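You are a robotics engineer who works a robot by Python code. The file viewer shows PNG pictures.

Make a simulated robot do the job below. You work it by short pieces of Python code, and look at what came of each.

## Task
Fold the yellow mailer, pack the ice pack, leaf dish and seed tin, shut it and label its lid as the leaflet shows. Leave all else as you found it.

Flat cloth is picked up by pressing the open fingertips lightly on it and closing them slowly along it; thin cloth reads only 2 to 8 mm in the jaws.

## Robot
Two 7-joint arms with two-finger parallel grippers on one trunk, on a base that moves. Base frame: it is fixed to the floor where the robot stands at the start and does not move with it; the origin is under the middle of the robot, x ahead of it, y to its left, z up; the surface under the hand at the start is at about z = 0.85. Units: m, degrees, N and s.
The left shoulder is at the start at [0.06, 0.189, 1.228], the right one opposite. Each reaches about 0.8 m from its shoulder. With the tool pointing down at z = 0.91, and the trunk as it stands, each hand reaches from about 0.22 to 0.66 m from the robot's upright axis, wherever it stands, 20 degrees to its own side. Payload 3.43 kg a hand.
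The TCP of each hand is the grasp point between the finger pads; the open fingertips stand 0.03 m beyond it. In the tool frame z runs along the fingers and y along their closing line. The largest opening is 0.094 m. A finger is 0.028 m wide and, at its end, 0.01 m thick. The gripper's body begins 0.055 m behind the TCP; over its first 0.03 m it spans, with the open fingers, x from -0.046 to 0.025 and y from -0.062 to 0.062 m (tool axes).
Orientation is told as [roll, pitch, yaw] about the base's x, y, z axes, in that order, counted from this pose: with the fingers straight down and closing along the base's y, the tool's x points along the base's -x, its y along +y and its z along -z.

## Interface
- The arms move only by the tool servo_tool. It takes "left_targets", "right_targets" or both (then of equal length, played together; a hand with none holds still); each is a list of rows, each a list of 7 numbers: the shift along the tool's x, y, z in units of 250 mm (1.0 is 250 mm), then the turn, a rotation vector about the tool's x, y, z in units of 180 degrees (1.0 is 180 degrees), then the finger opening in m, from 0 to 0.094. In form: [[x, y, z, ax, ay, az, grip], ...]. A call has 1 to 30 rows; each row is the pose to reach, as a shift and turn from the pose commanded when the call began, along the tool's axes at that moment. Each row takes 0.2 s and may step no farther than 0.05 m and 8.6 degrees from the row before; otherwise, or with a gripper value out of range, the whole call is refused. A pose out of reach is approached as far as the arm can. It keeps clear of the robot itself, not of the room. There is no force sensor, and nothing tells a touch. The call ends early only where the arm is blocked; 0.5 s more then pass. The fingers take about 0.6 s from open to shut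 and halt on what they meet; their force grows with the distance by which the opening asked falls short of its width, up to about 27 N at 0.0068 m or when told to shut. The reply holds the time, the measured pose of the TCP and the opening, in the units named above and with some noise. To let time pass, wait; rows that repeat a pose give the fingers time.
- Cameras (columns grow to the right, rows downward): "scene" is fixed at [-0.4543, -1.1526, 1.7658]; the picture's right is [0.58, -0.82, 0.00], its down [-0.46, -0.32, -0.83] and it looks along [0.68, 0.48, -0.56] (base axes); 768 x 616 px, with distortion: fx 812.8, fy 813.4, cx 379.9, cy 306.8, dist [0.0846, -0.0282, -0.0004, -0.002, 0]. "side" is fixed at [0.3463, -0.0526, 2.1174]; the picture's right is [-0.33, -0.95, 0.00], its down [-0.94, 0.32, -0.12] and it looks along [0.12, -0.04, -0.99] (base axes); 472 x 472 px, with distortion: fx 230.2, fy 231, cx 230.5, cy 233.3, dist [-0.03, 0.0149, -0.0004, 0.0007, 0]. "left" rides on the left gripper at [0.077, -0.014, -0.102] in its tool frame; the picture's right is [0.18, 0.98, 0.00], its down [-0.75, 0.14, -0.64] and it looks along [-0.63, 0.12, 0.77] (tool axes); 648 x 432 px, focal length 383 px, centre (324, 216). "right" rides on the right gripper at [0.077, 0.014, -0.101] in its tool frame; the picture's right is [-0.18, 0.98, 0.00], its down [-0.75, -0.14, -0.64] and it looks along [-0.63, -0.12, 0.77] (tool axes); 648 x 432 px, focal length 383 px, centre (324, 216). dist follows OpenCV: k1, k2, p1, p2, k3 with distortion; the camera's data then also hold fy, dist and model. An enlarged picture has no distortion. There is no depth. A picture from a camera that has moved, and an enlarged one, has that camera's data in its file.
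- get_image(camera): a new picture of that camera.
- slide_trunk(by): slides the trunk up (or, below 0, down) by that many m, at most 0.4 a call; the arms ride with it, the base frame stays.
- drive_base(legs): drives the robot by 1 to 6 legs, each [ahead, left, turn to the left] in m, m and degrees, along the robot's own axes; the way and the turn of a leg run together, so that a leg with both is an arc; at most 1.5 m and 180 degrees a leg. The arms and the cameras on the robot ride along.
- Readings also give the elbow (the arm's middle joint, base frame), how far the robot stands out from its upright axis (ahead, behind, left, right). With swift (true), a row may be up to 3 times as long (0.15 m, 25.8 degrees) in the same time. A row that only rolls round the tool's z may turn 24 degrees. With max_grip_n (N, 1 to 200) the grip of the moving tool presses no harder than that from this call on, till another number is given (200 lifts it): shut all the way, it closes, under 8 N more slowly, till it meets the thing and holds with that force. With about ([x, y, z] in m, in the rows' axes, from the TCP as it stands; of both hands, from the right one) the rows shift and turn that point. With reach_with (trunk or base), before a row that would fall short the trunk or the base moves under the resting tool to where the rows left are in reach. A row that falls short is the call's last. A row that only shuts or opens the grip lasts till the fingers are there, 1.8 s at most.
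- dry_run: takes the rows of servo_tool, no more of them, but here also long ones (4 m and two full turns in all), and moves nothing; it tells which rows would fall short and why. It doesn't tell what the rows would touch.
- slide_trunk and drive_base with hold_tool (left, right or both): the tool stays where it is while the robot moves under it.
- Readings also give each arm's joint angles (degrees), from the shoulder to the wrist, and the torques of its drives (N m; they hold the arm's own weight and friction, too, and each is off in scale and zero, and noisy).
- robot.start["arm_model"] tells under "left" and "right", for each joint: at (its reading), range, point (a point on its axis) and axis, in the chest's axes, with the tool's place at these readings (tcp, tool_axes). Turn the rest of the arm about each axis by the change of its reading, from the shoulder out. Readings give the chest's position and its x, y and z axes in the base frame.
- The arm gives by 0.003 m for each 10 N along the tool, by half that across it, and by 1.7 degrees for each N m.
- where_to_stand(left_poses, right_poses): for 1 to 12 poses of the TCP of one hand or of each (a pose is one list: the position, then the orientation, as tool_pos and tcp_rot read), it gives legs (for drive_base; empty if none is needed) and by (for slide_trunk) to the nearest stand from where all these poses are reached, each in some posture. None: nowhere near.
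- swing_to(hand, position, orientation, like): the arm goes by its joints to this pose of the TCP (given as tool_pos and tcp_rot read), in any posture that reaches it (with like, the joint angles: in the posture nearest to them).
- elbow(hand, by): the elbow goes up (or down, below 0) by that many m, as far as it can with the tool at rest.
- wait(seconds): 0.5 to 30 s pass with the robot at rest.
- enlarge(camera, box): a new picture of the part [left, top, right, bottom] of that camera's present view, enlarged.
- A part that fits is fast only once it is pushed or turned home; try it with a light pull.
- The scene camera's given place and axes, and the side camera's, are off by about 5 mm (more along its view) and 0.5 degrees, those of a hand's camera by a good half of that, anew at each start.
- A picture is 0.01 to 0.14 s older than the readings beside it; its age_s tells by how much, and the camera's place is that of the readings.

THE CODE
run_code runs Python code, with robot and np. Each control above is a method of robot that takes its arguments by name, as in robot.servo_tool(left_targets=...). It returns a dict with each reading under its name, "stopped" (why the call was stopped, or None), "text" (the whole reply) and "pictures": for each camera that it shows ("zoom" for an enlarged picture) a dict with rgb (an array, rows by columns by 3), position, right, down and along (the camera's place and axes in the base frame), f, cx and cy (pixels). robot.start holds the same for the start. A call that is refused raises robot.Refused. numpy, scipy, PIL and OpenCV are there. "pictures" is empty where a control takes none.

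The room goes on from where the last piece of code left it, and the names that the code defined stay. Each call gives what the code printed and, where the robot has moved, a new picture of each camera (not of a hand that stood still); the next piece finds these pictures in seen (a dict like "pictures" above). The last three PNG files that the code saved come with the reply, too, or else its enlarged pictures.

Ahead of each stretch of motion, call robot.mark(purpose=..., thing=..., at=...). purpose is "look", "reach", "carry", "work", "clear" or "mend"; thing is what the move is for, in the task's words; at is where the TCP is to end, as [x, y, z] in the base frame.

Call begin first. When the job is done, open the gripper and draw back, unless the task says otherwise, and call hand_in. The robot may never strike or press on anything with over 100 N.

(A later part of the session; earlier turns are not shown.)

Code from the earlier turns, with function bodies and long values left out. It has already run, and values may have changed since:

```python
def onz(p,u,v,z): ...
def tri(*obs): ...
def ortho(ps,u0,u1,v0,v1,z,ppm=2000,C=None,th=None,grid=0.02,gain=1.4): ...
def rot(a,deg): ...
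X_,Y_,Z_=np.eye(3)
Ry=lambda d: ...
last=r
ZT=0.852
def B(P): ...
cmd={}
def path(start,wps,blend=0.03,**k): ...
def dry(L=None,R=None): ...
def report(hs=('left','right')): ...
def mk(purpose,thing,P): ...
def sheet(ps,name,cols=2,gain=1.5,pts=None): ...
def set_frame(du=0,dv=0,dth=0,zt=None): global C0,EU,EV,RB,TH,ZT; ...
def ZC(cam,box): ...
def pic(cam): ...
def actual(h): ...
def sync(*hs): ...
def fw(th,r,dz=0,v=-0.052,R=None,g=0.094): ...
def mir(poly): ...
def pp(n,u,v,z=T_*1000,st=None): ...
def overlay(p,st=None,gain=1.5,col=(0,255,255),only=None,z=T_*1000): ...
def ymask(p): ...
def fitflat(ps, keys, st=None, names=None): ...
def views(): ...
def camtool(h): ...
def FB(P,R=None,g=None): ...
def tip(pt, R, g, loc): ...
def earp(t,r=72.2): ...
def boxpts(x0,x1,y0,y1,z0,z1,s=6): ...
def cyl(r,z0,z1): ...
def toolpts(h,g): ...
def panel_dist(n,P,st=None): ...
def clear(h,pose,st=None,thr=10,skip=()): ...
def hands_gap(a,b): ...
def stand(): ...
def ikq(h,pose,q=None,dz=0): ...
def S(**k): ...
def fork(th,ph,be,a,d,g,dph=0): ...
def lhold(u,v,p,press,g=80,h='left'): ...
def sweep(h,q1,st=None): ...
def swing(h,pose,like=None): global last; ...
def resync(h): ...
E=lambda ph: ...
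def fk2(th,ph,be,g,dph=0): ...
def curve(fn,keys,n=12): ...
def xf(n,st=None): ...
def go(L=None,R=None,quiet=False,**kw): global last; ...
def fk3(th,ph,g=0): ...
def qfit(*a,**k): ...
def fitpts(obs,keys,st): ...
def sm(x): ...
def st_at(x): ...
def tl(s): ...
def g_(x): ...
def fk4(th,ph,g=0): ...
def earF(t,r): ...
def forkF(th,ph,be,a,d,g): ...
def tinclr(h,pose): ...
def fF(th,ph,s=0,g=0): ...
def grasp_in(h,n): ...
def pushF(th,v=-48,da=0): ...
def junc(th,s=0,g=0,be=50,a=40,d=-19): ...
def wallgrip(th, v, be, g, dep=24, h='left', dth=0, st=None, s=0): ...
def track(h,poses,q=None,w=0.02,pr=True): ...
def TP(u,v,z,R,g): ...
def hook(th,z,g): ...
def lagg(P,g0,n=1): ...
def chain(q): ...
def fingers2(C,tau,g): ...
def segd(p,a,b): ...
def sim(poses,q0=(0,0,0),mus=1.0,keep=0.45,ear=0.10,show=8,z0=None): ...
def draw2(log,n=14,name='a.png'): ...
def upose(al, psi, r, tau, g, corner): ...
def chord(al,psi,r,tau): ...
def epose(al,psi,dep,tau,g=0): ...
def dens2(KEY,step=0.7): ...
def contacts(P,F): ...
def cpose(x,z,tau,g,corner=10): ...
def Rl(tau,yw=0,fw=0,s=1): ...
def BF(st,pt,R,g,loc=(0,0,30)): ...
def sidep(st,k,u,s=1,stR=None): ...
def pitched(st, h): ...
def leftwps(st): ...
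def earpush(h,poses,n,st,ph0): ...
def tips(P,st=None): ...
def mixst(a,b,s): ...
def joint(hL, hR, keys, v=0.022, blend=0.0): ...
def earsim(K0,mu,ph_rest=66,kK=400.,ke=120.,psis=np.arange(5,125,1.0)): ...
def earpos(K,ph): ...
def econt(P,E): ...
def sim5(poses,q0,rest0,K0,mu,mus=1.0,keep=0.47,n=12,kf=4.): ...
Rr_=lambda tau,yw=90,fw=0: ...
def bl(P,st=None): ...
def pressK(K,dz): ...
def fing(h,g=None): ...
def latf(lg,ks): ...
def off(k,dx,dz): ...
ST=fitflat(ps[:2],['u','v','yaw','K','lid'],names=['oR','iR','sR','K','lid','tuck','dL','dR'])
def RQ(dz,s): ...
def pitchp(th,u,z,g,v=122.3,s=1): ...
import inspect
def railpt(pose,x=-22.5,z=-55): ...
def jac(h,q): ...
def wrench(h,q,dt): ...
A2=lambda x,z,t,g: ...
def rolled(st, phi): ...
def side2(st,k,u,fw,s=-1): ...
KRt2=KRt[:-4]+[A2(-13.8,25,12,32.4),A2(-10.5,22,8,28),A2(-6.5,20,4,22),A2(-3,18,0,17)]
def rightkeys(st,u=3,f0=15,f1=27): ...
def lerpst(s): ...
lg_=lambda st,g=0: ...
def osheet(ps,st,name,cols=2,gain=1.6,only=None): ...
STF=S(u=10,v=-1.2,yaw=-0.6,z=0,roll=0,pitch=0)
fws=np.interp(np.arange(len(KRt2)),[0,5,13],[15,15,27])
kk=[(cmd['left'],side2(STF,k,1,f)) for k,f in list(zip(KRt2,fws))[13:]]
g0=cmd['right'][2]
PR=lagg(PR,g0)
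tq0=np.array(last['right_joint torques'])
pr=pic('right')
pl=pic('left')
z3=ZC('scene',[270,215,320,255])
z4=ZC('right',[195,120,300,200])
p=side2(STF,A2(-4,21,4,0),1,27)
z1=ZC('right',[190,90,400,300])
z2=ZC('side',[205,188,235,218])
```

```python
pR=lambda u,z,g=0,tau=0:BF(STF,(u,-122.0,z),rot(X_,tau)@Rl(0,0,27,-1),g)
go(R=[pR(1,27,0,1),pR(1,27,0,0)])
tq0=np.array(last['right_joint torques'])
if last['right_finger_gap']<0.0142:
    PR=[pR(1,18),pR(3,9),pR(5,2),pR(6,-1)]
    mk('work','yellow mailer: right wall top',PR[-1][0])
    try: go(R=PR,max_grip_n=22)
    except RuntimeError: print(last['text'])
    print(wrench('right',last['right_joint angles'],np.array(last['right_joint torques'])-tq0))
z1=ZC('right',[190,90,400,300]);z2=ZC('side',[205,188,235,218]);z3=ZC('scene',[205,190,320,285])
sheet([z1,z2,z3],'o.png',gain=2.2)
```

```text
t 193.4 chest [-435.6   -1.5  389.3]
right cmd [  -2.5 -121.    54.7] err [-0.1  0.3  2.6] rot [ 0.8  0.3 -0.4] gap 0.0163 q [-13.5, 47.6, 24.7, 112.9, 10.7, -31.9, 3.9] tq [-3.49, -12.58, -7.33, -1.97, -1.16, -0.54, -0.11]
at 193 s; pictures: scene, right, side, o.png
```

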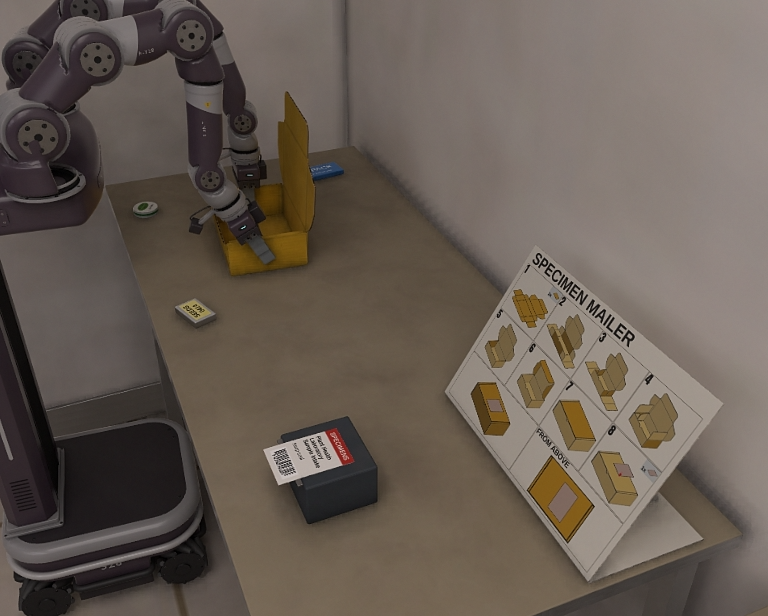

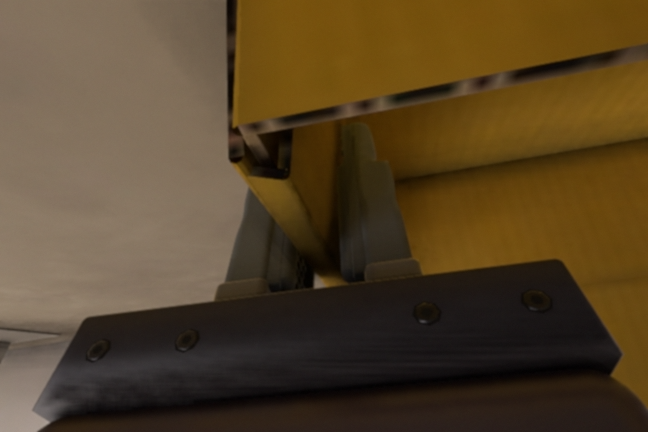

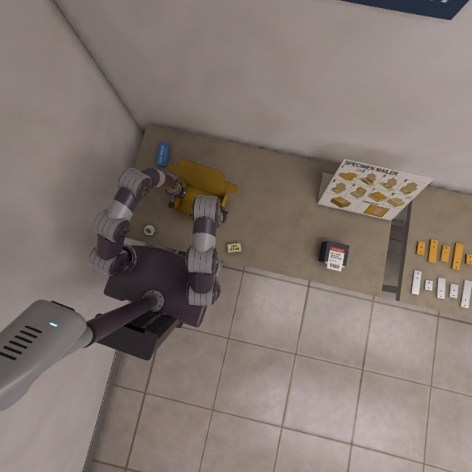

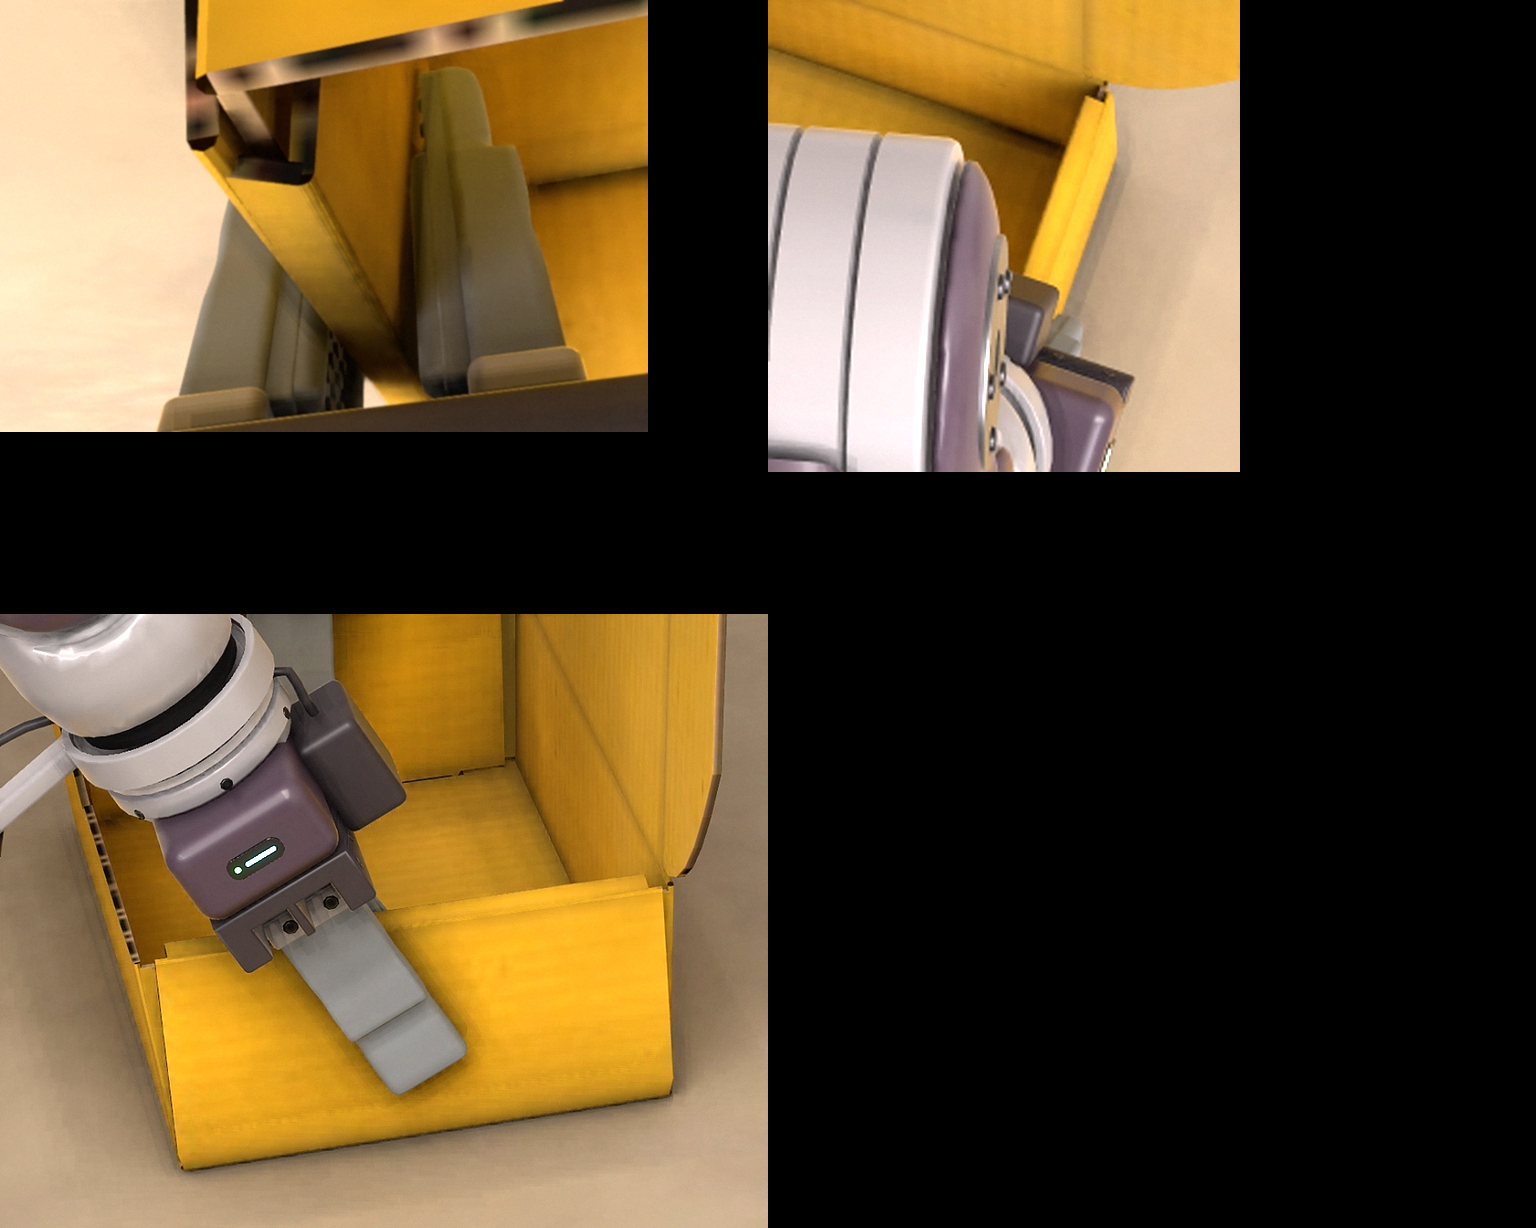

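```python
def pT(u,v,ztip,tau,g=0):
    # TCP over blank v, hand leaning tau outward, tilted 27 forward
    R=rot(X_,tau)@Rl(0,0,27,-1);p=BF(STF,(u,-v,ztip),Rl(0,0,27,-1),g);return (p[0],xf('floor',STF)[0]@R,g/1000)
PR=[pT(1,123.5,27,-3.5),pT(1,125,27,-6.5),pT(1,125,27,-6.5)]
mk('work','yellow mailer: right inner wall',PR[-1][0])
go(R=PR);report(['left'])
z1=ZC('right',[170,90,380,300]);z2=ZC('side',[205,188,235,218]);z3=ZC('scene',[205,190,320,285])
sheet([z1,z2,z3],'o.png',gain=2.2)
```

```text
t 194.1 chest [-435.5   -1.1  389.3]
right cmd [  -2.6 -124.    54.7] err [0.5 0.8 0.7] rot [1.6 0.4 0. ] gap 0.0153 q [-16.4, 48.6, 23.2, 112.7, 23.1, -31.2, -6.9] tq [-2.35, -11.57, -7.08, -1.46, -0.63, -0.38, -0.13]
left cmd [  7.  121.8  40. ] err [3.6 2.1 4.3] rot [ 0.2  0.1 -0.1] gap 0.013 q [-9.6, 51.4, 23.4, 88.1, 0.4, 19.2, 8.8] tq [-2.69, -11.64, -5.24, -1.68, 0.21, -0.2, -0.27]
at 194 s; pictures: scene, right, side, o.png
```

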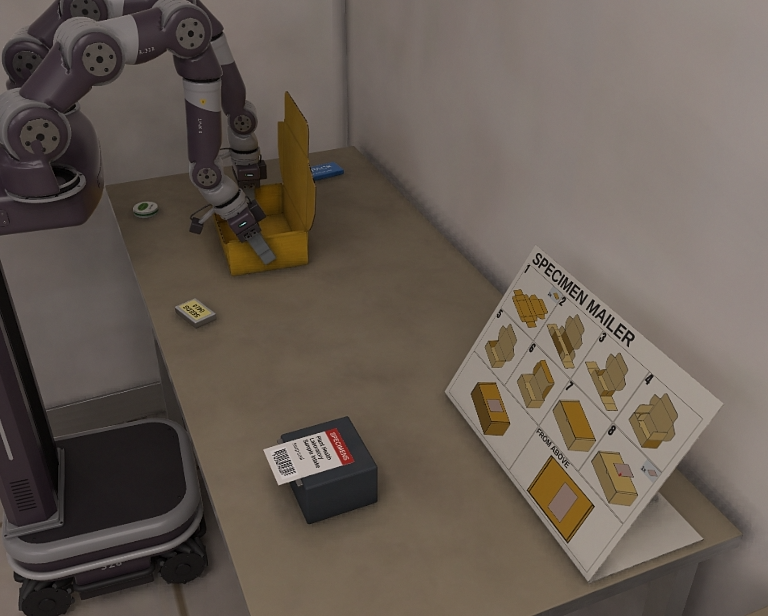

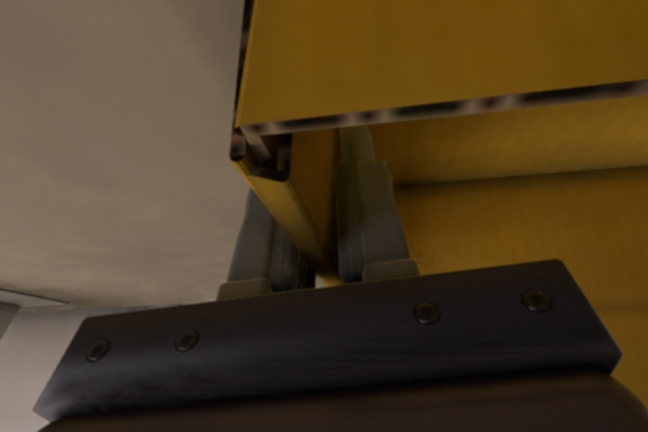

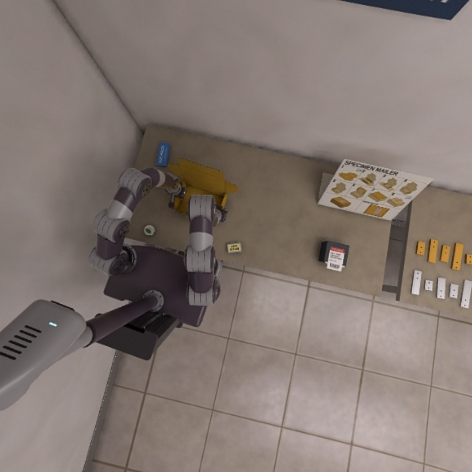

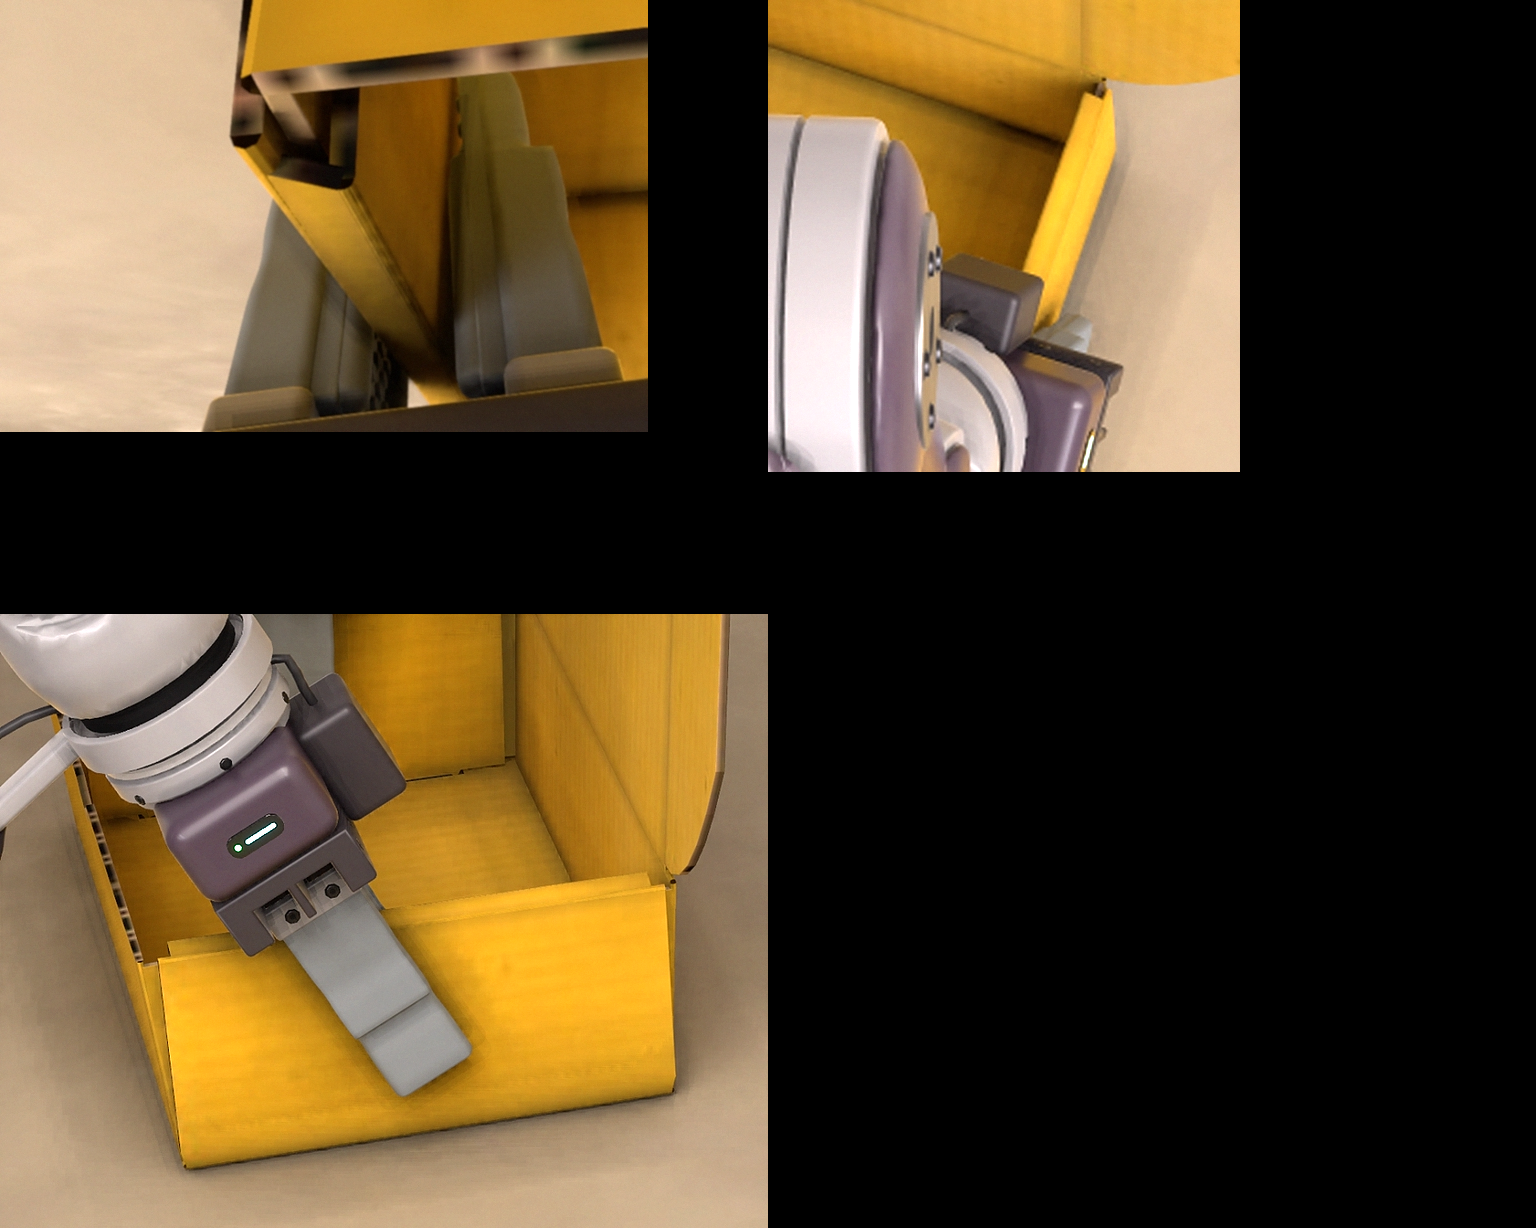

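```python
go(R=[pT(1,126.5,27,-3),pT(1,126,26,0),pT(1,126,25,0)])
tq0=np.array(last['right_joint torques'])
if last['right_finger_gap']<0.0142:
    PR=[pT(1,126,17,0),pT(3,126,9,0),pT(5,126,2,0),pT(6,126,-1,0)]
    mk('work','yellow mailer: right wall top',PR[-1][0])
    try: go(R=PR,max_grip_n=24)
    except RuntimeError: print(last['text'])
    print(wrench('right',last['right_joint angles'],np.array(last['right_joint torques'])-tq0))
report(['left'])
z1=ZC('right',[170,90,380,300]);z2=ZC('side',[205,188,235,218]);z3=ZC('scene',[205,190,320,285])
sheet([z1,z2,z3],'o.png',gain=2.2)
```

```text
t 194.8 chest [-436.9   -0.9  389.6]
right cmd [  -2.6 -125.    52.7] err [1.2 4.3 2.7] rot [ 0.   0.2 -0.1] gap 0.013 q [-13.4, 47.6, 25.0, 112.4, 11.9, -31.8, 2.3] tq [0.72, -9.99, -6.0, -0.61, -0.08, 0.08, 0.12]
t 195.9 chest [-439.5    0.5  390.3]
right cmd [   2.4 -125.    26.7] err [-1.6  3.  14.4] rot [-0.2  0.3  0.1] gap 0.0137 q [-13.1, 50.7, 25.2, 109.4, 11.4, -31.7, 2.3] tq [1.39, -0.13, -1.3, -0.37, -0.2, 1.2, 0.2]
(array([-6. ,  1.1, 31.8]), array([-0.4 ,  0.62, -0.15]), array([ 0.  ,  0.25, -0.45,  0.29, -0.03, -0.09,  0.03]))
left cmd [  7.  121.8  40. ] err [3.4 2.2 4.2] rot [ 0.1  0.1 -0.1] gap 0.013 q [-9.6, 51.9, 23.1, 87.5, 0.8, 19.6, 8.6] tq [-1.32, -11.36, -4.05, 0.34, -0.22, 0.48, -0.23]
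at 196 s; pictures: scene, right, side, o.png
```

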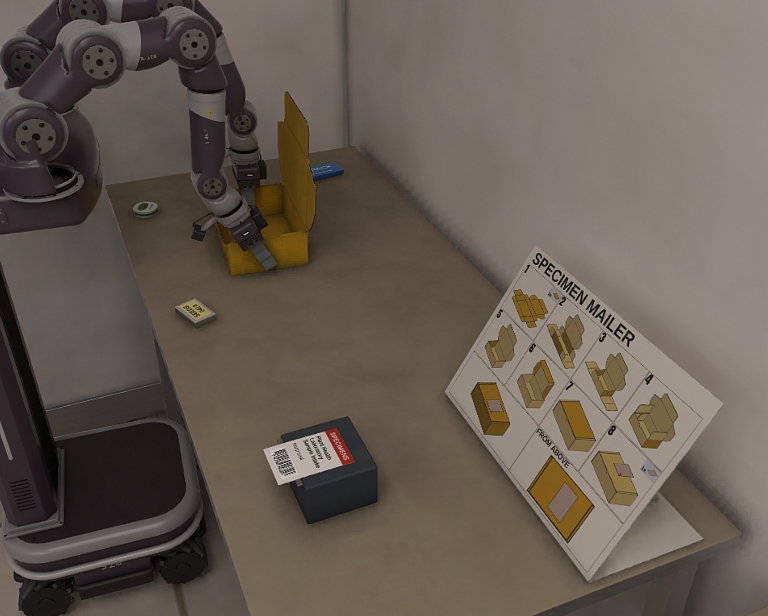

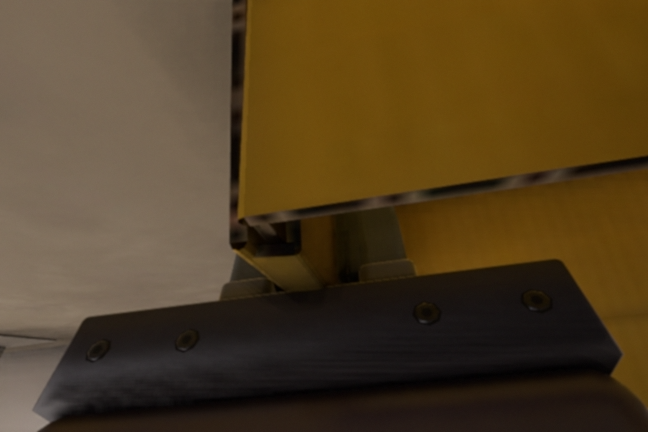

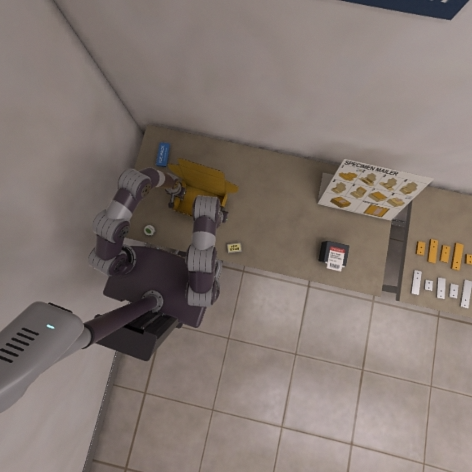

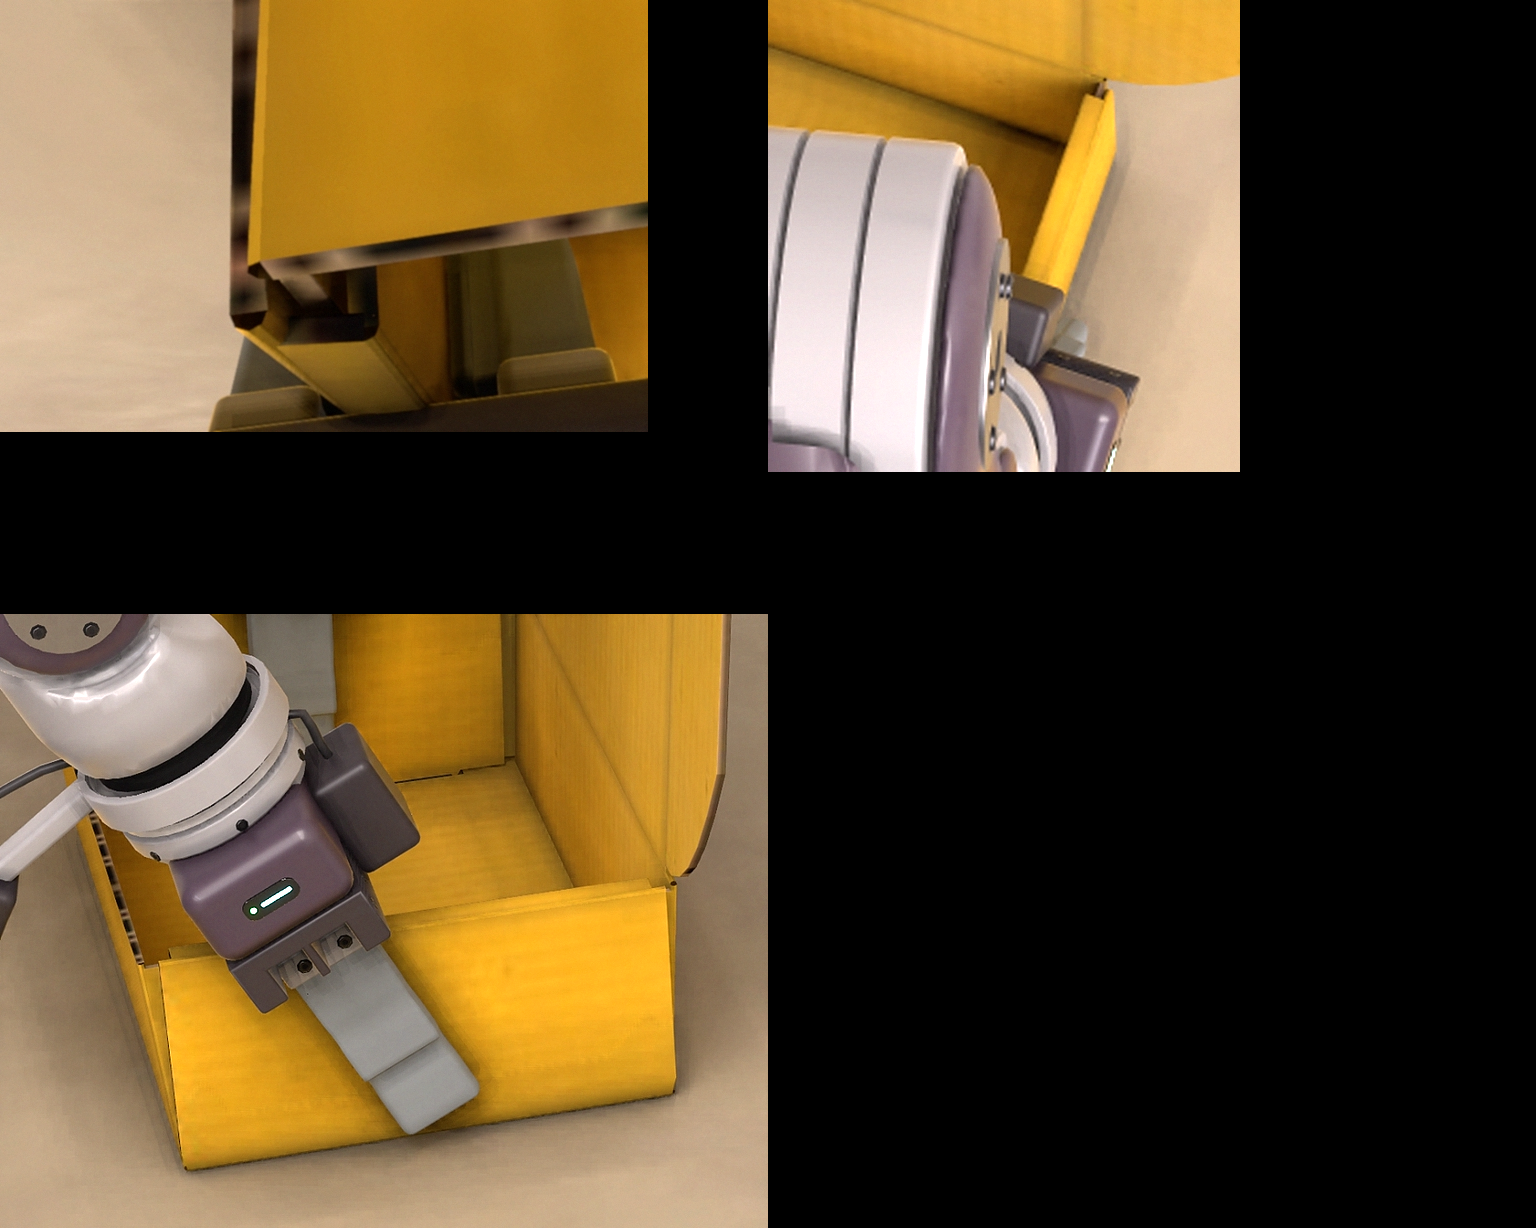

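```python
s1=ZC('scene',[300,152,352,190]);s2=ZC('side',[148,138,180,170]);s3=ZC('scene',[125,193,167,226]);s4=ZC('side',[140,220,160,240]);s5=ZC('scene',[170,292,222,333]);s6=ZC('side',[223,236,246,259])
sheet([s1,s2,s3,s4,s5,s6],'o.png',gain=1.6)
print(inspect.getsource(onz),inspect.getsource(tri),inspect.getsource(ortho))
```

```text
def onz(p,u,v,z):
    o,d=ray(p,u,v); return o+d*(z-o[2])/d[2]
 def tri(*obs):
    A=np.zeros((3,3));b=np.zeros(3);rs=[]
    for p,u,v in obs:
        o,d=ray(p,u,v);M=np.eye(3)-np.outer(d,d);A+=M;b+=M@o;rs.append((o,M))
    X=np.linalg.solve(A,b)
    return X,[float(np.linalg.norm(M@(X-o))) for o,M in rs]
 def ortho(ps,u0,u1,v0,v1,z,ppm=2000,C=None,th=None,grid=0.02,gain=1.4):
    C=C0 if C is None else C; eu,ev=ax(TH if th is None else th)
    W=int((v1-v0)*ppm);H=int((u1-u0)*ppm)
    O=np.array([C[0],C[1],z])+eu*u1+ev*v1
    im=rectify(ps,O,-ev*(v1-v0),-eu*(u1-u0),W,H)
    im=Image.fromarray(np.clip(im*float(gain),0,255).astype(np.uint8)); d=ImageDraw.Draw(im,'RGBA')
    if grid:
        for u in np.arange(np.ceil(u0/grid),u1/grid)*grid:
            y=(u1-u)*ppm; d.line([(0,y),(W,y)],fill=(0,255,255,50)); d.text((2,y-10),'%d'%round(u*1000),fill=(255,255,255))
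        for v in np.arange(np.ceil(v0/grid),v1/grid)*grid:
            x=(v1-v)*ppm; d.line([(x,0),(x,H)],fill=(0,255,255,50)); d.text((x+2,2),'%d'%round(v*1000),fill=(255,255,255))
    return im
at 196 s; pictures: o.png
```

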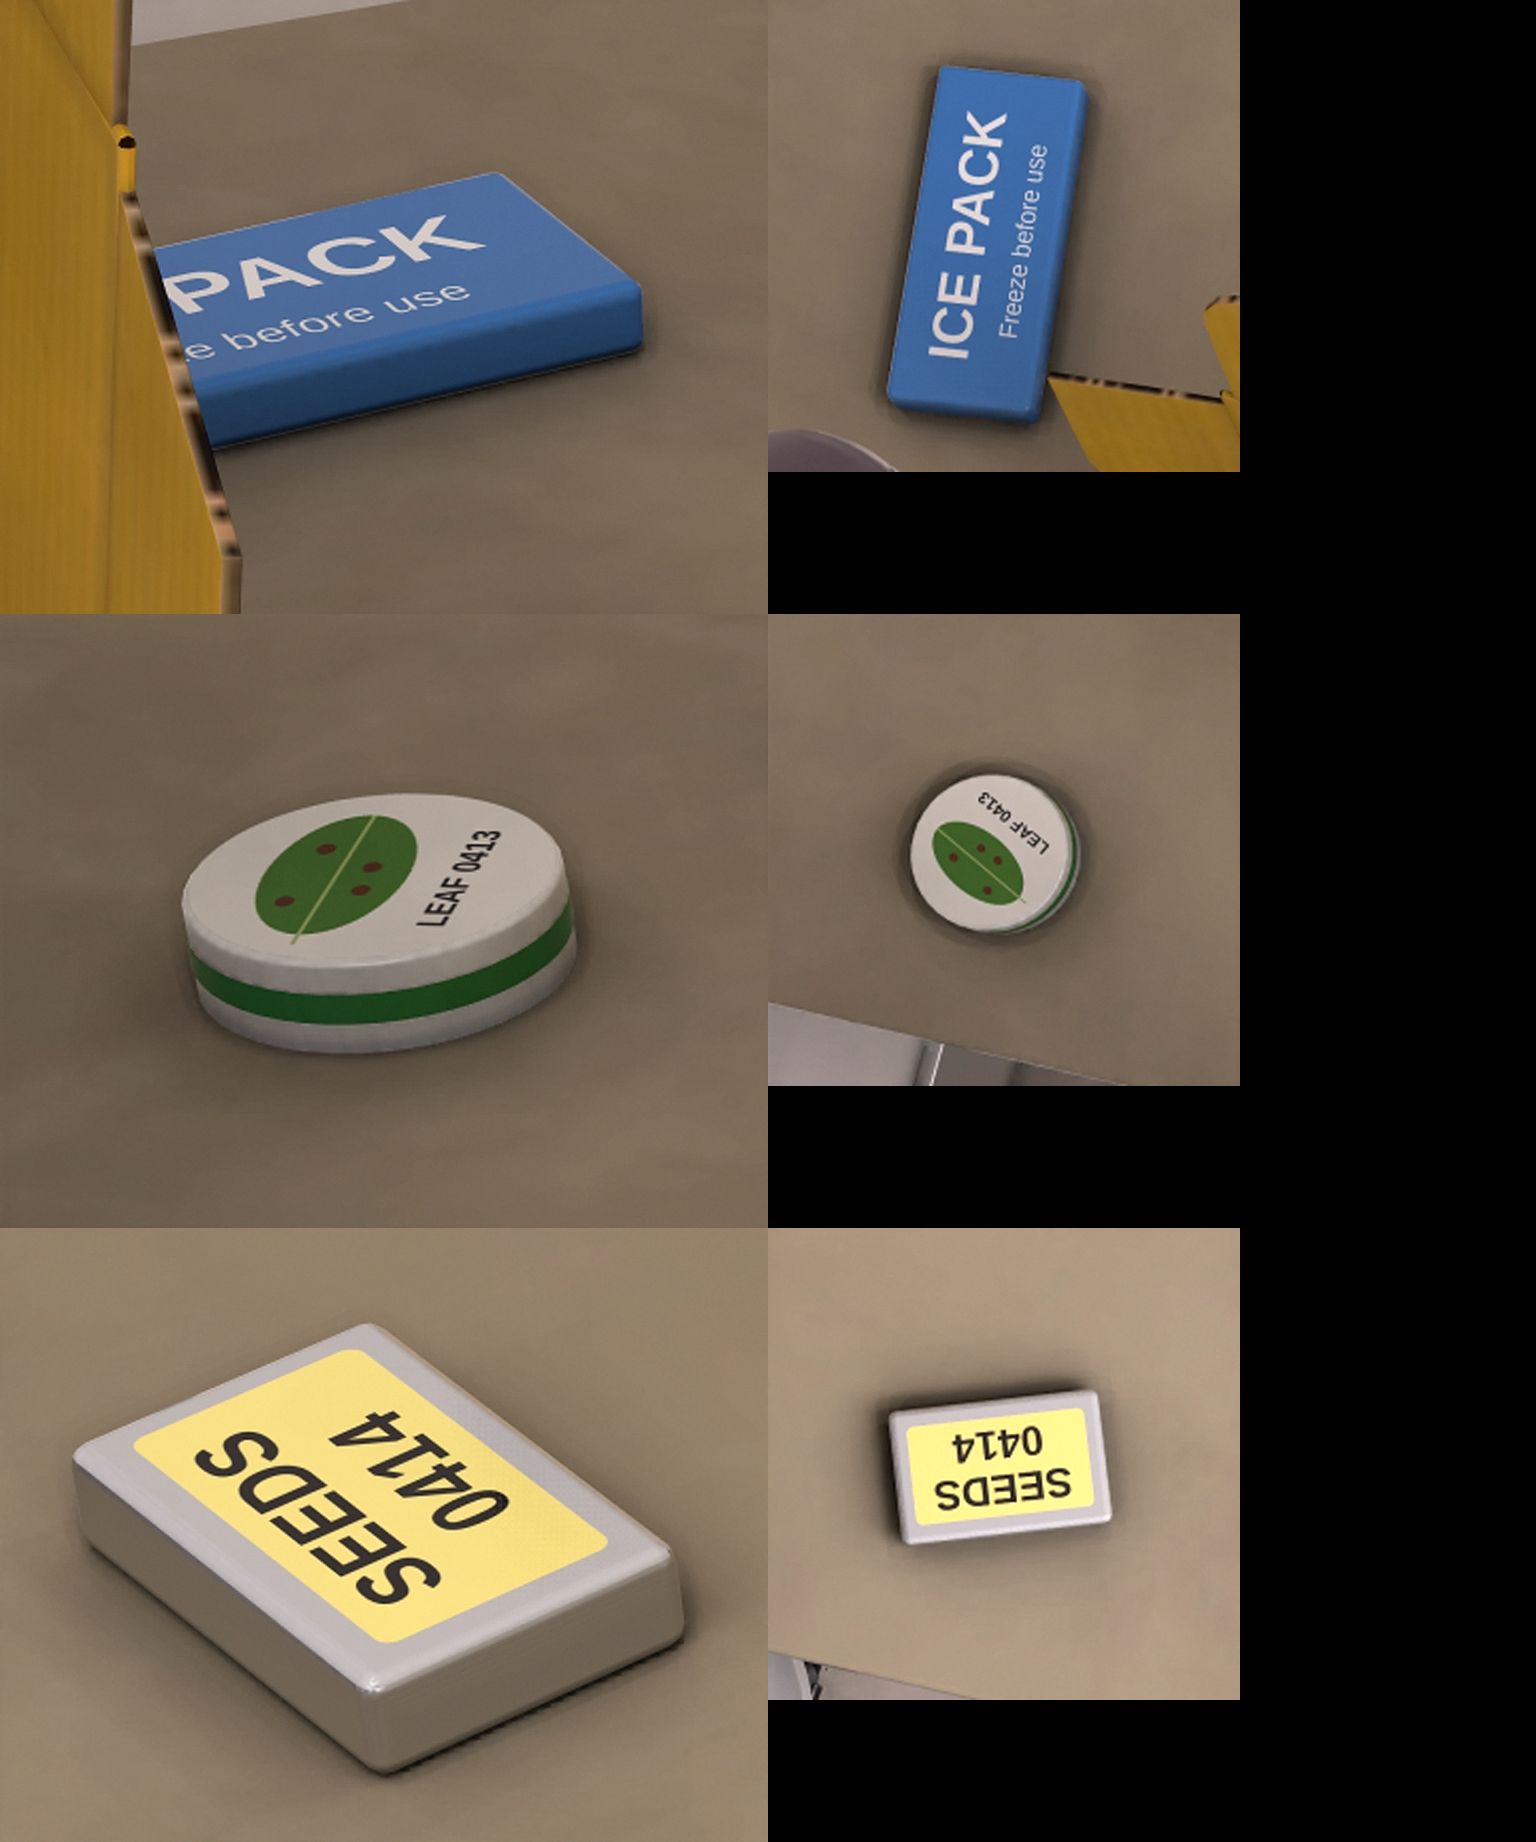

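```python
def oz(p,u,v,z): return np.round(B(onz(p,u,v,ZT+z/1000))*1000,1)
def tr(*o):
    X,e=tri(*o);return np.round(B(X)*1000,1),np.round(np.array(e)*1000,1)
print('pack far-left top',tr((s1,497,171),(s2,940-768,65)),'far-right top',tr((s1,642,286),(s2,1083-768,80)))
print('pack bottom corner',oz(s1,644,350,0))
c=np.array([oz(s2,*q,19) for q in [(172,64),(317,80),(267,415),(119,398)]]);print(c,c.mean(0),np.linalg.norm(c-np.roll(c,1,0),axis=1))
d=(c[0]+c[1]-c[2]-c[3]);print('yaw',np.degrees(np.arctan2(d[1],d[0])))
print('dish spots',tr((s3,326,849-614),(s4,953-768,858-614)),tr((s3,284,901-614),(s4,987-768,890-614)),tr((s3,372,867-614),(s4,981-768,848-614)))
c=np.array([oz(s4,*q,16) for q in [(142,240),(224,160),(300,240),(220,318)]]);print(c,c.mean(0))
print(oz(s3,373,880-614,16))
print('tin',tr((s5,370,1321-1228),(s6,889-768,1412-1228)),tr((s5,70,1455-1228),(s6,904-768,1546-1228)),tr((s5,372,1692-1228),(s6,1113-768,1521-1228)),tr((s5,676,1552-1228),(s6,1097-768,1388-1228)))
c=np.array([oz(s6,*q,17) for q in [(121,184),(329,160),(345,293),(136,318)]]);print(c,c.mean(0),np.linalg.norm(c-np.roll(c,1,0),axis=1))
d=(c[1]+c[2]-c[0]-c[3]);print('yaw',np.degrees(np.arctan2(d[1],d[0])))
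c=np.array([oz(s5,*q,17) for q in [(370,93),(676,324),(372,464),(70,227)]]);print(c,c.mean(0))
```

```text
pack far-left top (array([274.7, 346.7,  13.8]), array([0.3, 0.3])) far-right top (array([286.5, 291. ,  14.1]), array([0.3, 0.3]))
pack bottom corner [287.2 294.4   0. ]
[[273.2 344.3  19. ]
 [285.  288.1  19. ]
 [150.  258.6  19. ]
 [138.3 315.3  19. ]] [211.625 301.575  19.   ] [137.9819  57.4254 138.1856  57.8946]
yaw 12.229515875961134
dish spots (array([-225.7,  231.7,   15.4]), array([0.1, 0.1])) (array([-232.7,  216.1,   15.5]), array([0.1, 0.1])) (array([-219.4,  223.5,   15.5]), array([0.1, 0.1]))
[[-229.3  246.4   16. ]
 [-193.3  229.2   16. ]
 [-211.6  193.4   16. ]
 [-246.5  210.2   16. ]] [-220.175  219.8     16.   ]
[-219.7  218.1   16. ]
tin (array([-156.4, -207.9,   14.2]), array([0., 0.])) (array([-198.6, -227.9,   13.8]), array([0.7, 0.7])) (array([-167.2, -294.6,   14.3]), array([0.6, 0.6])) (array([-125.1, -274.7,   14.4]), array([0., 0.]))
[[-156.6 -208.    17. ]
 [-125.4 -274.7   17. ]
 [-168.  -294.5   17. ]
 [-199.4 -227.9   17. ]] [-162.35  -251.275   17.   ] [47.2001 73.6365 46.9766 73.631 ]
yaw -64.84443300216867
[[-156.6 -212.2   17. ]
 [-125.4 -278.6   17. ]
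 [-166.7 -298.6   17. ]
 [-197.9 -232.7   17. ]] [-161.65  -255.525   17.   ]
at 196 s; pictures: none, as the robot has not moved
```

```python
PACK=np.array([212.6,303.3]);PY=12.2;DISH=np.array([-220.3,220]);TIN=np.array([-161.8,-251.3]);TY=-64.9
def GP(u,v,z,yaw,fw,g):
    # lowest fingertip corner z mm above the table; middle of the pads' contact over (u,v)
    R=rot(Z_,yaw)@rot(Y_,-fw)@Ry(0);s=np.sin(np.radians(fw));d=np.array([np.cos(np.radians(yaw)),np.sin(np.radians(yaw)),0])
    tipc=np.array([u,v,z+13.5*abs(s)])+d*12*s
    return (tipc/1000-R[:,2]*0.03,R,g/1000)
for fw in (10,14,18,22,26):
    o=track('left',[GP(100,290,100,8,fw/2,80),GP(*PACK,60,PY,fw,80),GP(*PACK,2.5,PY,fw,80)],pr=False);print(fw,[(np.round(q).astype(int).tolist(),round(e,1)) for q,e in o[1:]])
fw=22
q0=track('left',[GP(100,290,100,8,fw/2,80),GP(*PACK,2.5,PY,fw,80)],pr=False)[-1][0]
print('A');P=path(GP(*PACK,2.5,PY,fw,58),[GP(170,300,80,8,fw,58),GP(5,280,100,0,fw,58),GP(5,60,100,0,fw,58),GP(12,60,5,0,fw,58)]);track('left',P[::2]+P[-1:],q0)
print('B');P=path(GP(*PACK,2.5,PY,fw,58),[GP(170,300,80,0,fw,58),GP(10,270,100,-45,fw,58),GP(10,100,105,-90,fw,58),GP(30,-30,100,-90,fw,58),GP(38,-30,5,-90,fw,58)]);track('left',P[::2]+P[-1:],q0);
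```

```text
10 [([11, 81, -1, 42, 0, 48, 2], np.float64(0.0)), ([11, 94, -4, 32, 0, 49, 2], np.float64(0.0))]
14 [([11, 75, 3, 49, -1, 38, 2], np.float64(0.0)), ([11, 86, 2, 41, -1, 37, 2], np.float64(0.0))]
18 [([11, 71, 6, 55, -1, 30, 2], np.float64(0.0)), ([11, 81, 5, 48, -1, 28, 2], np.float64(0.0))]
22 [([10, 68, 9, 59, -2, 22, 3], np.float64(0.0)), ([10, 77, 9, 53, -2, 20, 3], np.float64(0.0))]
26 [([10, 65, 12, 63, -3, 14, 4], np.float64(0.0)), ([10, 74, 12, 56, -4, 12, 5], np.float64(0.0))]
A
[11 71 11 60  0 17  0] 0.0
[ 12  50  20  78  11  10 -16] 0.0
[ 14  19  60  72  32   8 -42] 0.1
[ 10  -2  80  76  38   6 -48] 0.0
[ -6 -11  94  65 -11  11  15] 0.1
[-20  -7  94  58 -28  16  46] 0.0
[-23  13  94  45 -47  11  68] 0.0
[-23  17  94  42 -52  11  72] 0.0
B
[11 71 11 59  3 17 -5] 0.0
[ 14  49  27  69  25  16 -41] 0.0
[ 17  33  47  68  42  20 -75] 0.0
[ 20  21  59  70  47  25 -98] 0.0
[  20   14   64   73   46   29 -111] 0.0
[  12   15   63   72   43   32 -115] 0.0
[   4   17   61   70   39   36 -118] 0.0
[  -7   22   58   66   38   37 -115] 0.0
[ -17   29   53   61   38   36 -104] 0.0
[ -18   44   52   51   41   33 -107] 0.0
[ -18   48   52   49   42   32 -108] 0.0
at 196 s; pictures: none, as the robot has not moved
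```

```python
fw=10.5
l0=cmd['left']
up=(l0[0]+[0.001,0.002,0.085],l0[1],0.040)
PLa=path('left',[(l0[0]+[0.002,0.001,0.004],l0[1],0.028),up,GP(40,270,105,5,3,70),GP(190,298,70,PY,fw,82),GP(*PACK,30,PY,fw,82)],blend=0.06)
print(len(PLa))
for p in PLa:
    c=clear('left',p,ST,thr=15,skip=('oL','iL','sL','eFL','eKL','floor','table'))
    if c: print(c)
PLb=path(PLa[-1],[GP(*PACK,2.5,PY,fw,82)])
PLc=path(PLb[-1],[GP(200,300,40,PY,fw,58),GP(8,275,100,0,fw,58),GP(4,60,102,0,fw,58),GP(13,60,5,0,fw,58)],blend=0.05)
dry(PLa+PLb+PLc)
track('left',(PLa+PLb+PLc)[::3]+PLc[-1:]);
```

```text
12
dry 28 rows: every row is in reach
[-10  53  23  87   1  20   9] 0.0
[-4 40 21 95  0 26  5] 0.0
[10 45 17 87  0 27 -4] 0.0
[11 68  7 59  0 38  1] 0.0
[11 89 -2 37  0 46  2] 0.0
[11 70  7 59  0 34 -1] 0.0
[ 12  44  19  92   6  15 -15] 0.0
[  1  33  24 107   2   6  -3] 0.0
[-18  30  33  96 -17  11  34] 0.0
[-20  41  45  77 -27   8  46] 0.0
[-20  41  45  77 -27   8  46] 0.0
at 196 s; pictures: scene, side
```

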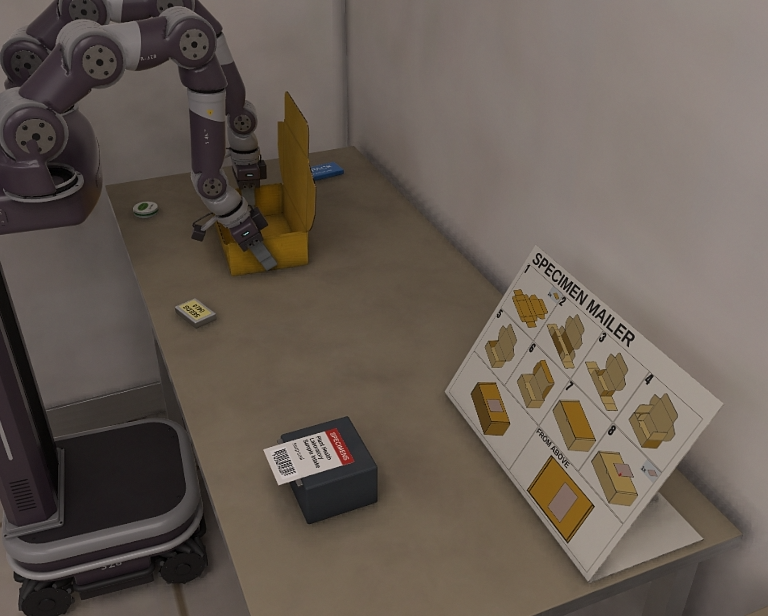

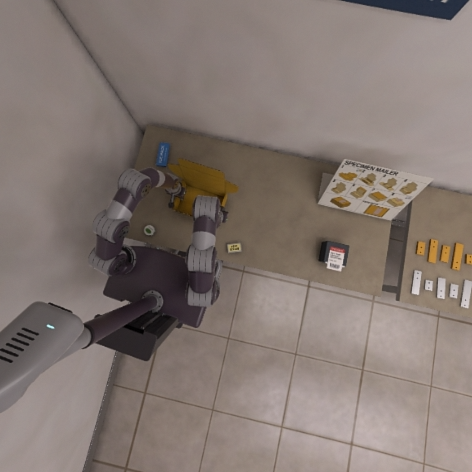

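```python
PR=[pT(3,124,8,0),pT(2,122.5,17,0),pT(2,122.5,17.5,0,28)]
mk('clear','yellow mailer: right wall',PR[-1][0])
go(R=PR)
z1=ZC('right',[170,120,380,330]);z2=ZC('side',[205,188,235,218]);z3=ZC('scene',[205,190,320,285])
sheet([z1,z2,z3],'o.png',gain=2.2)
```

```text
t 197.5 chest [-435.5   -0.5  389.2]
right cmd [  -1.5 -121.5   45.2] err [ 1.5  0.8 -0.7] rot [ 0.1  0.2 -0.4] gap 0.0282 q [-13.4, 49.3, 25.8, 110.7, 11.5, -32.7, 3.0] tq [0.42, -13.14, -6.99, -0.46, -0.24, -0.42, 0.05]
at 197 s; pictures: scene, right, side, o.png
```

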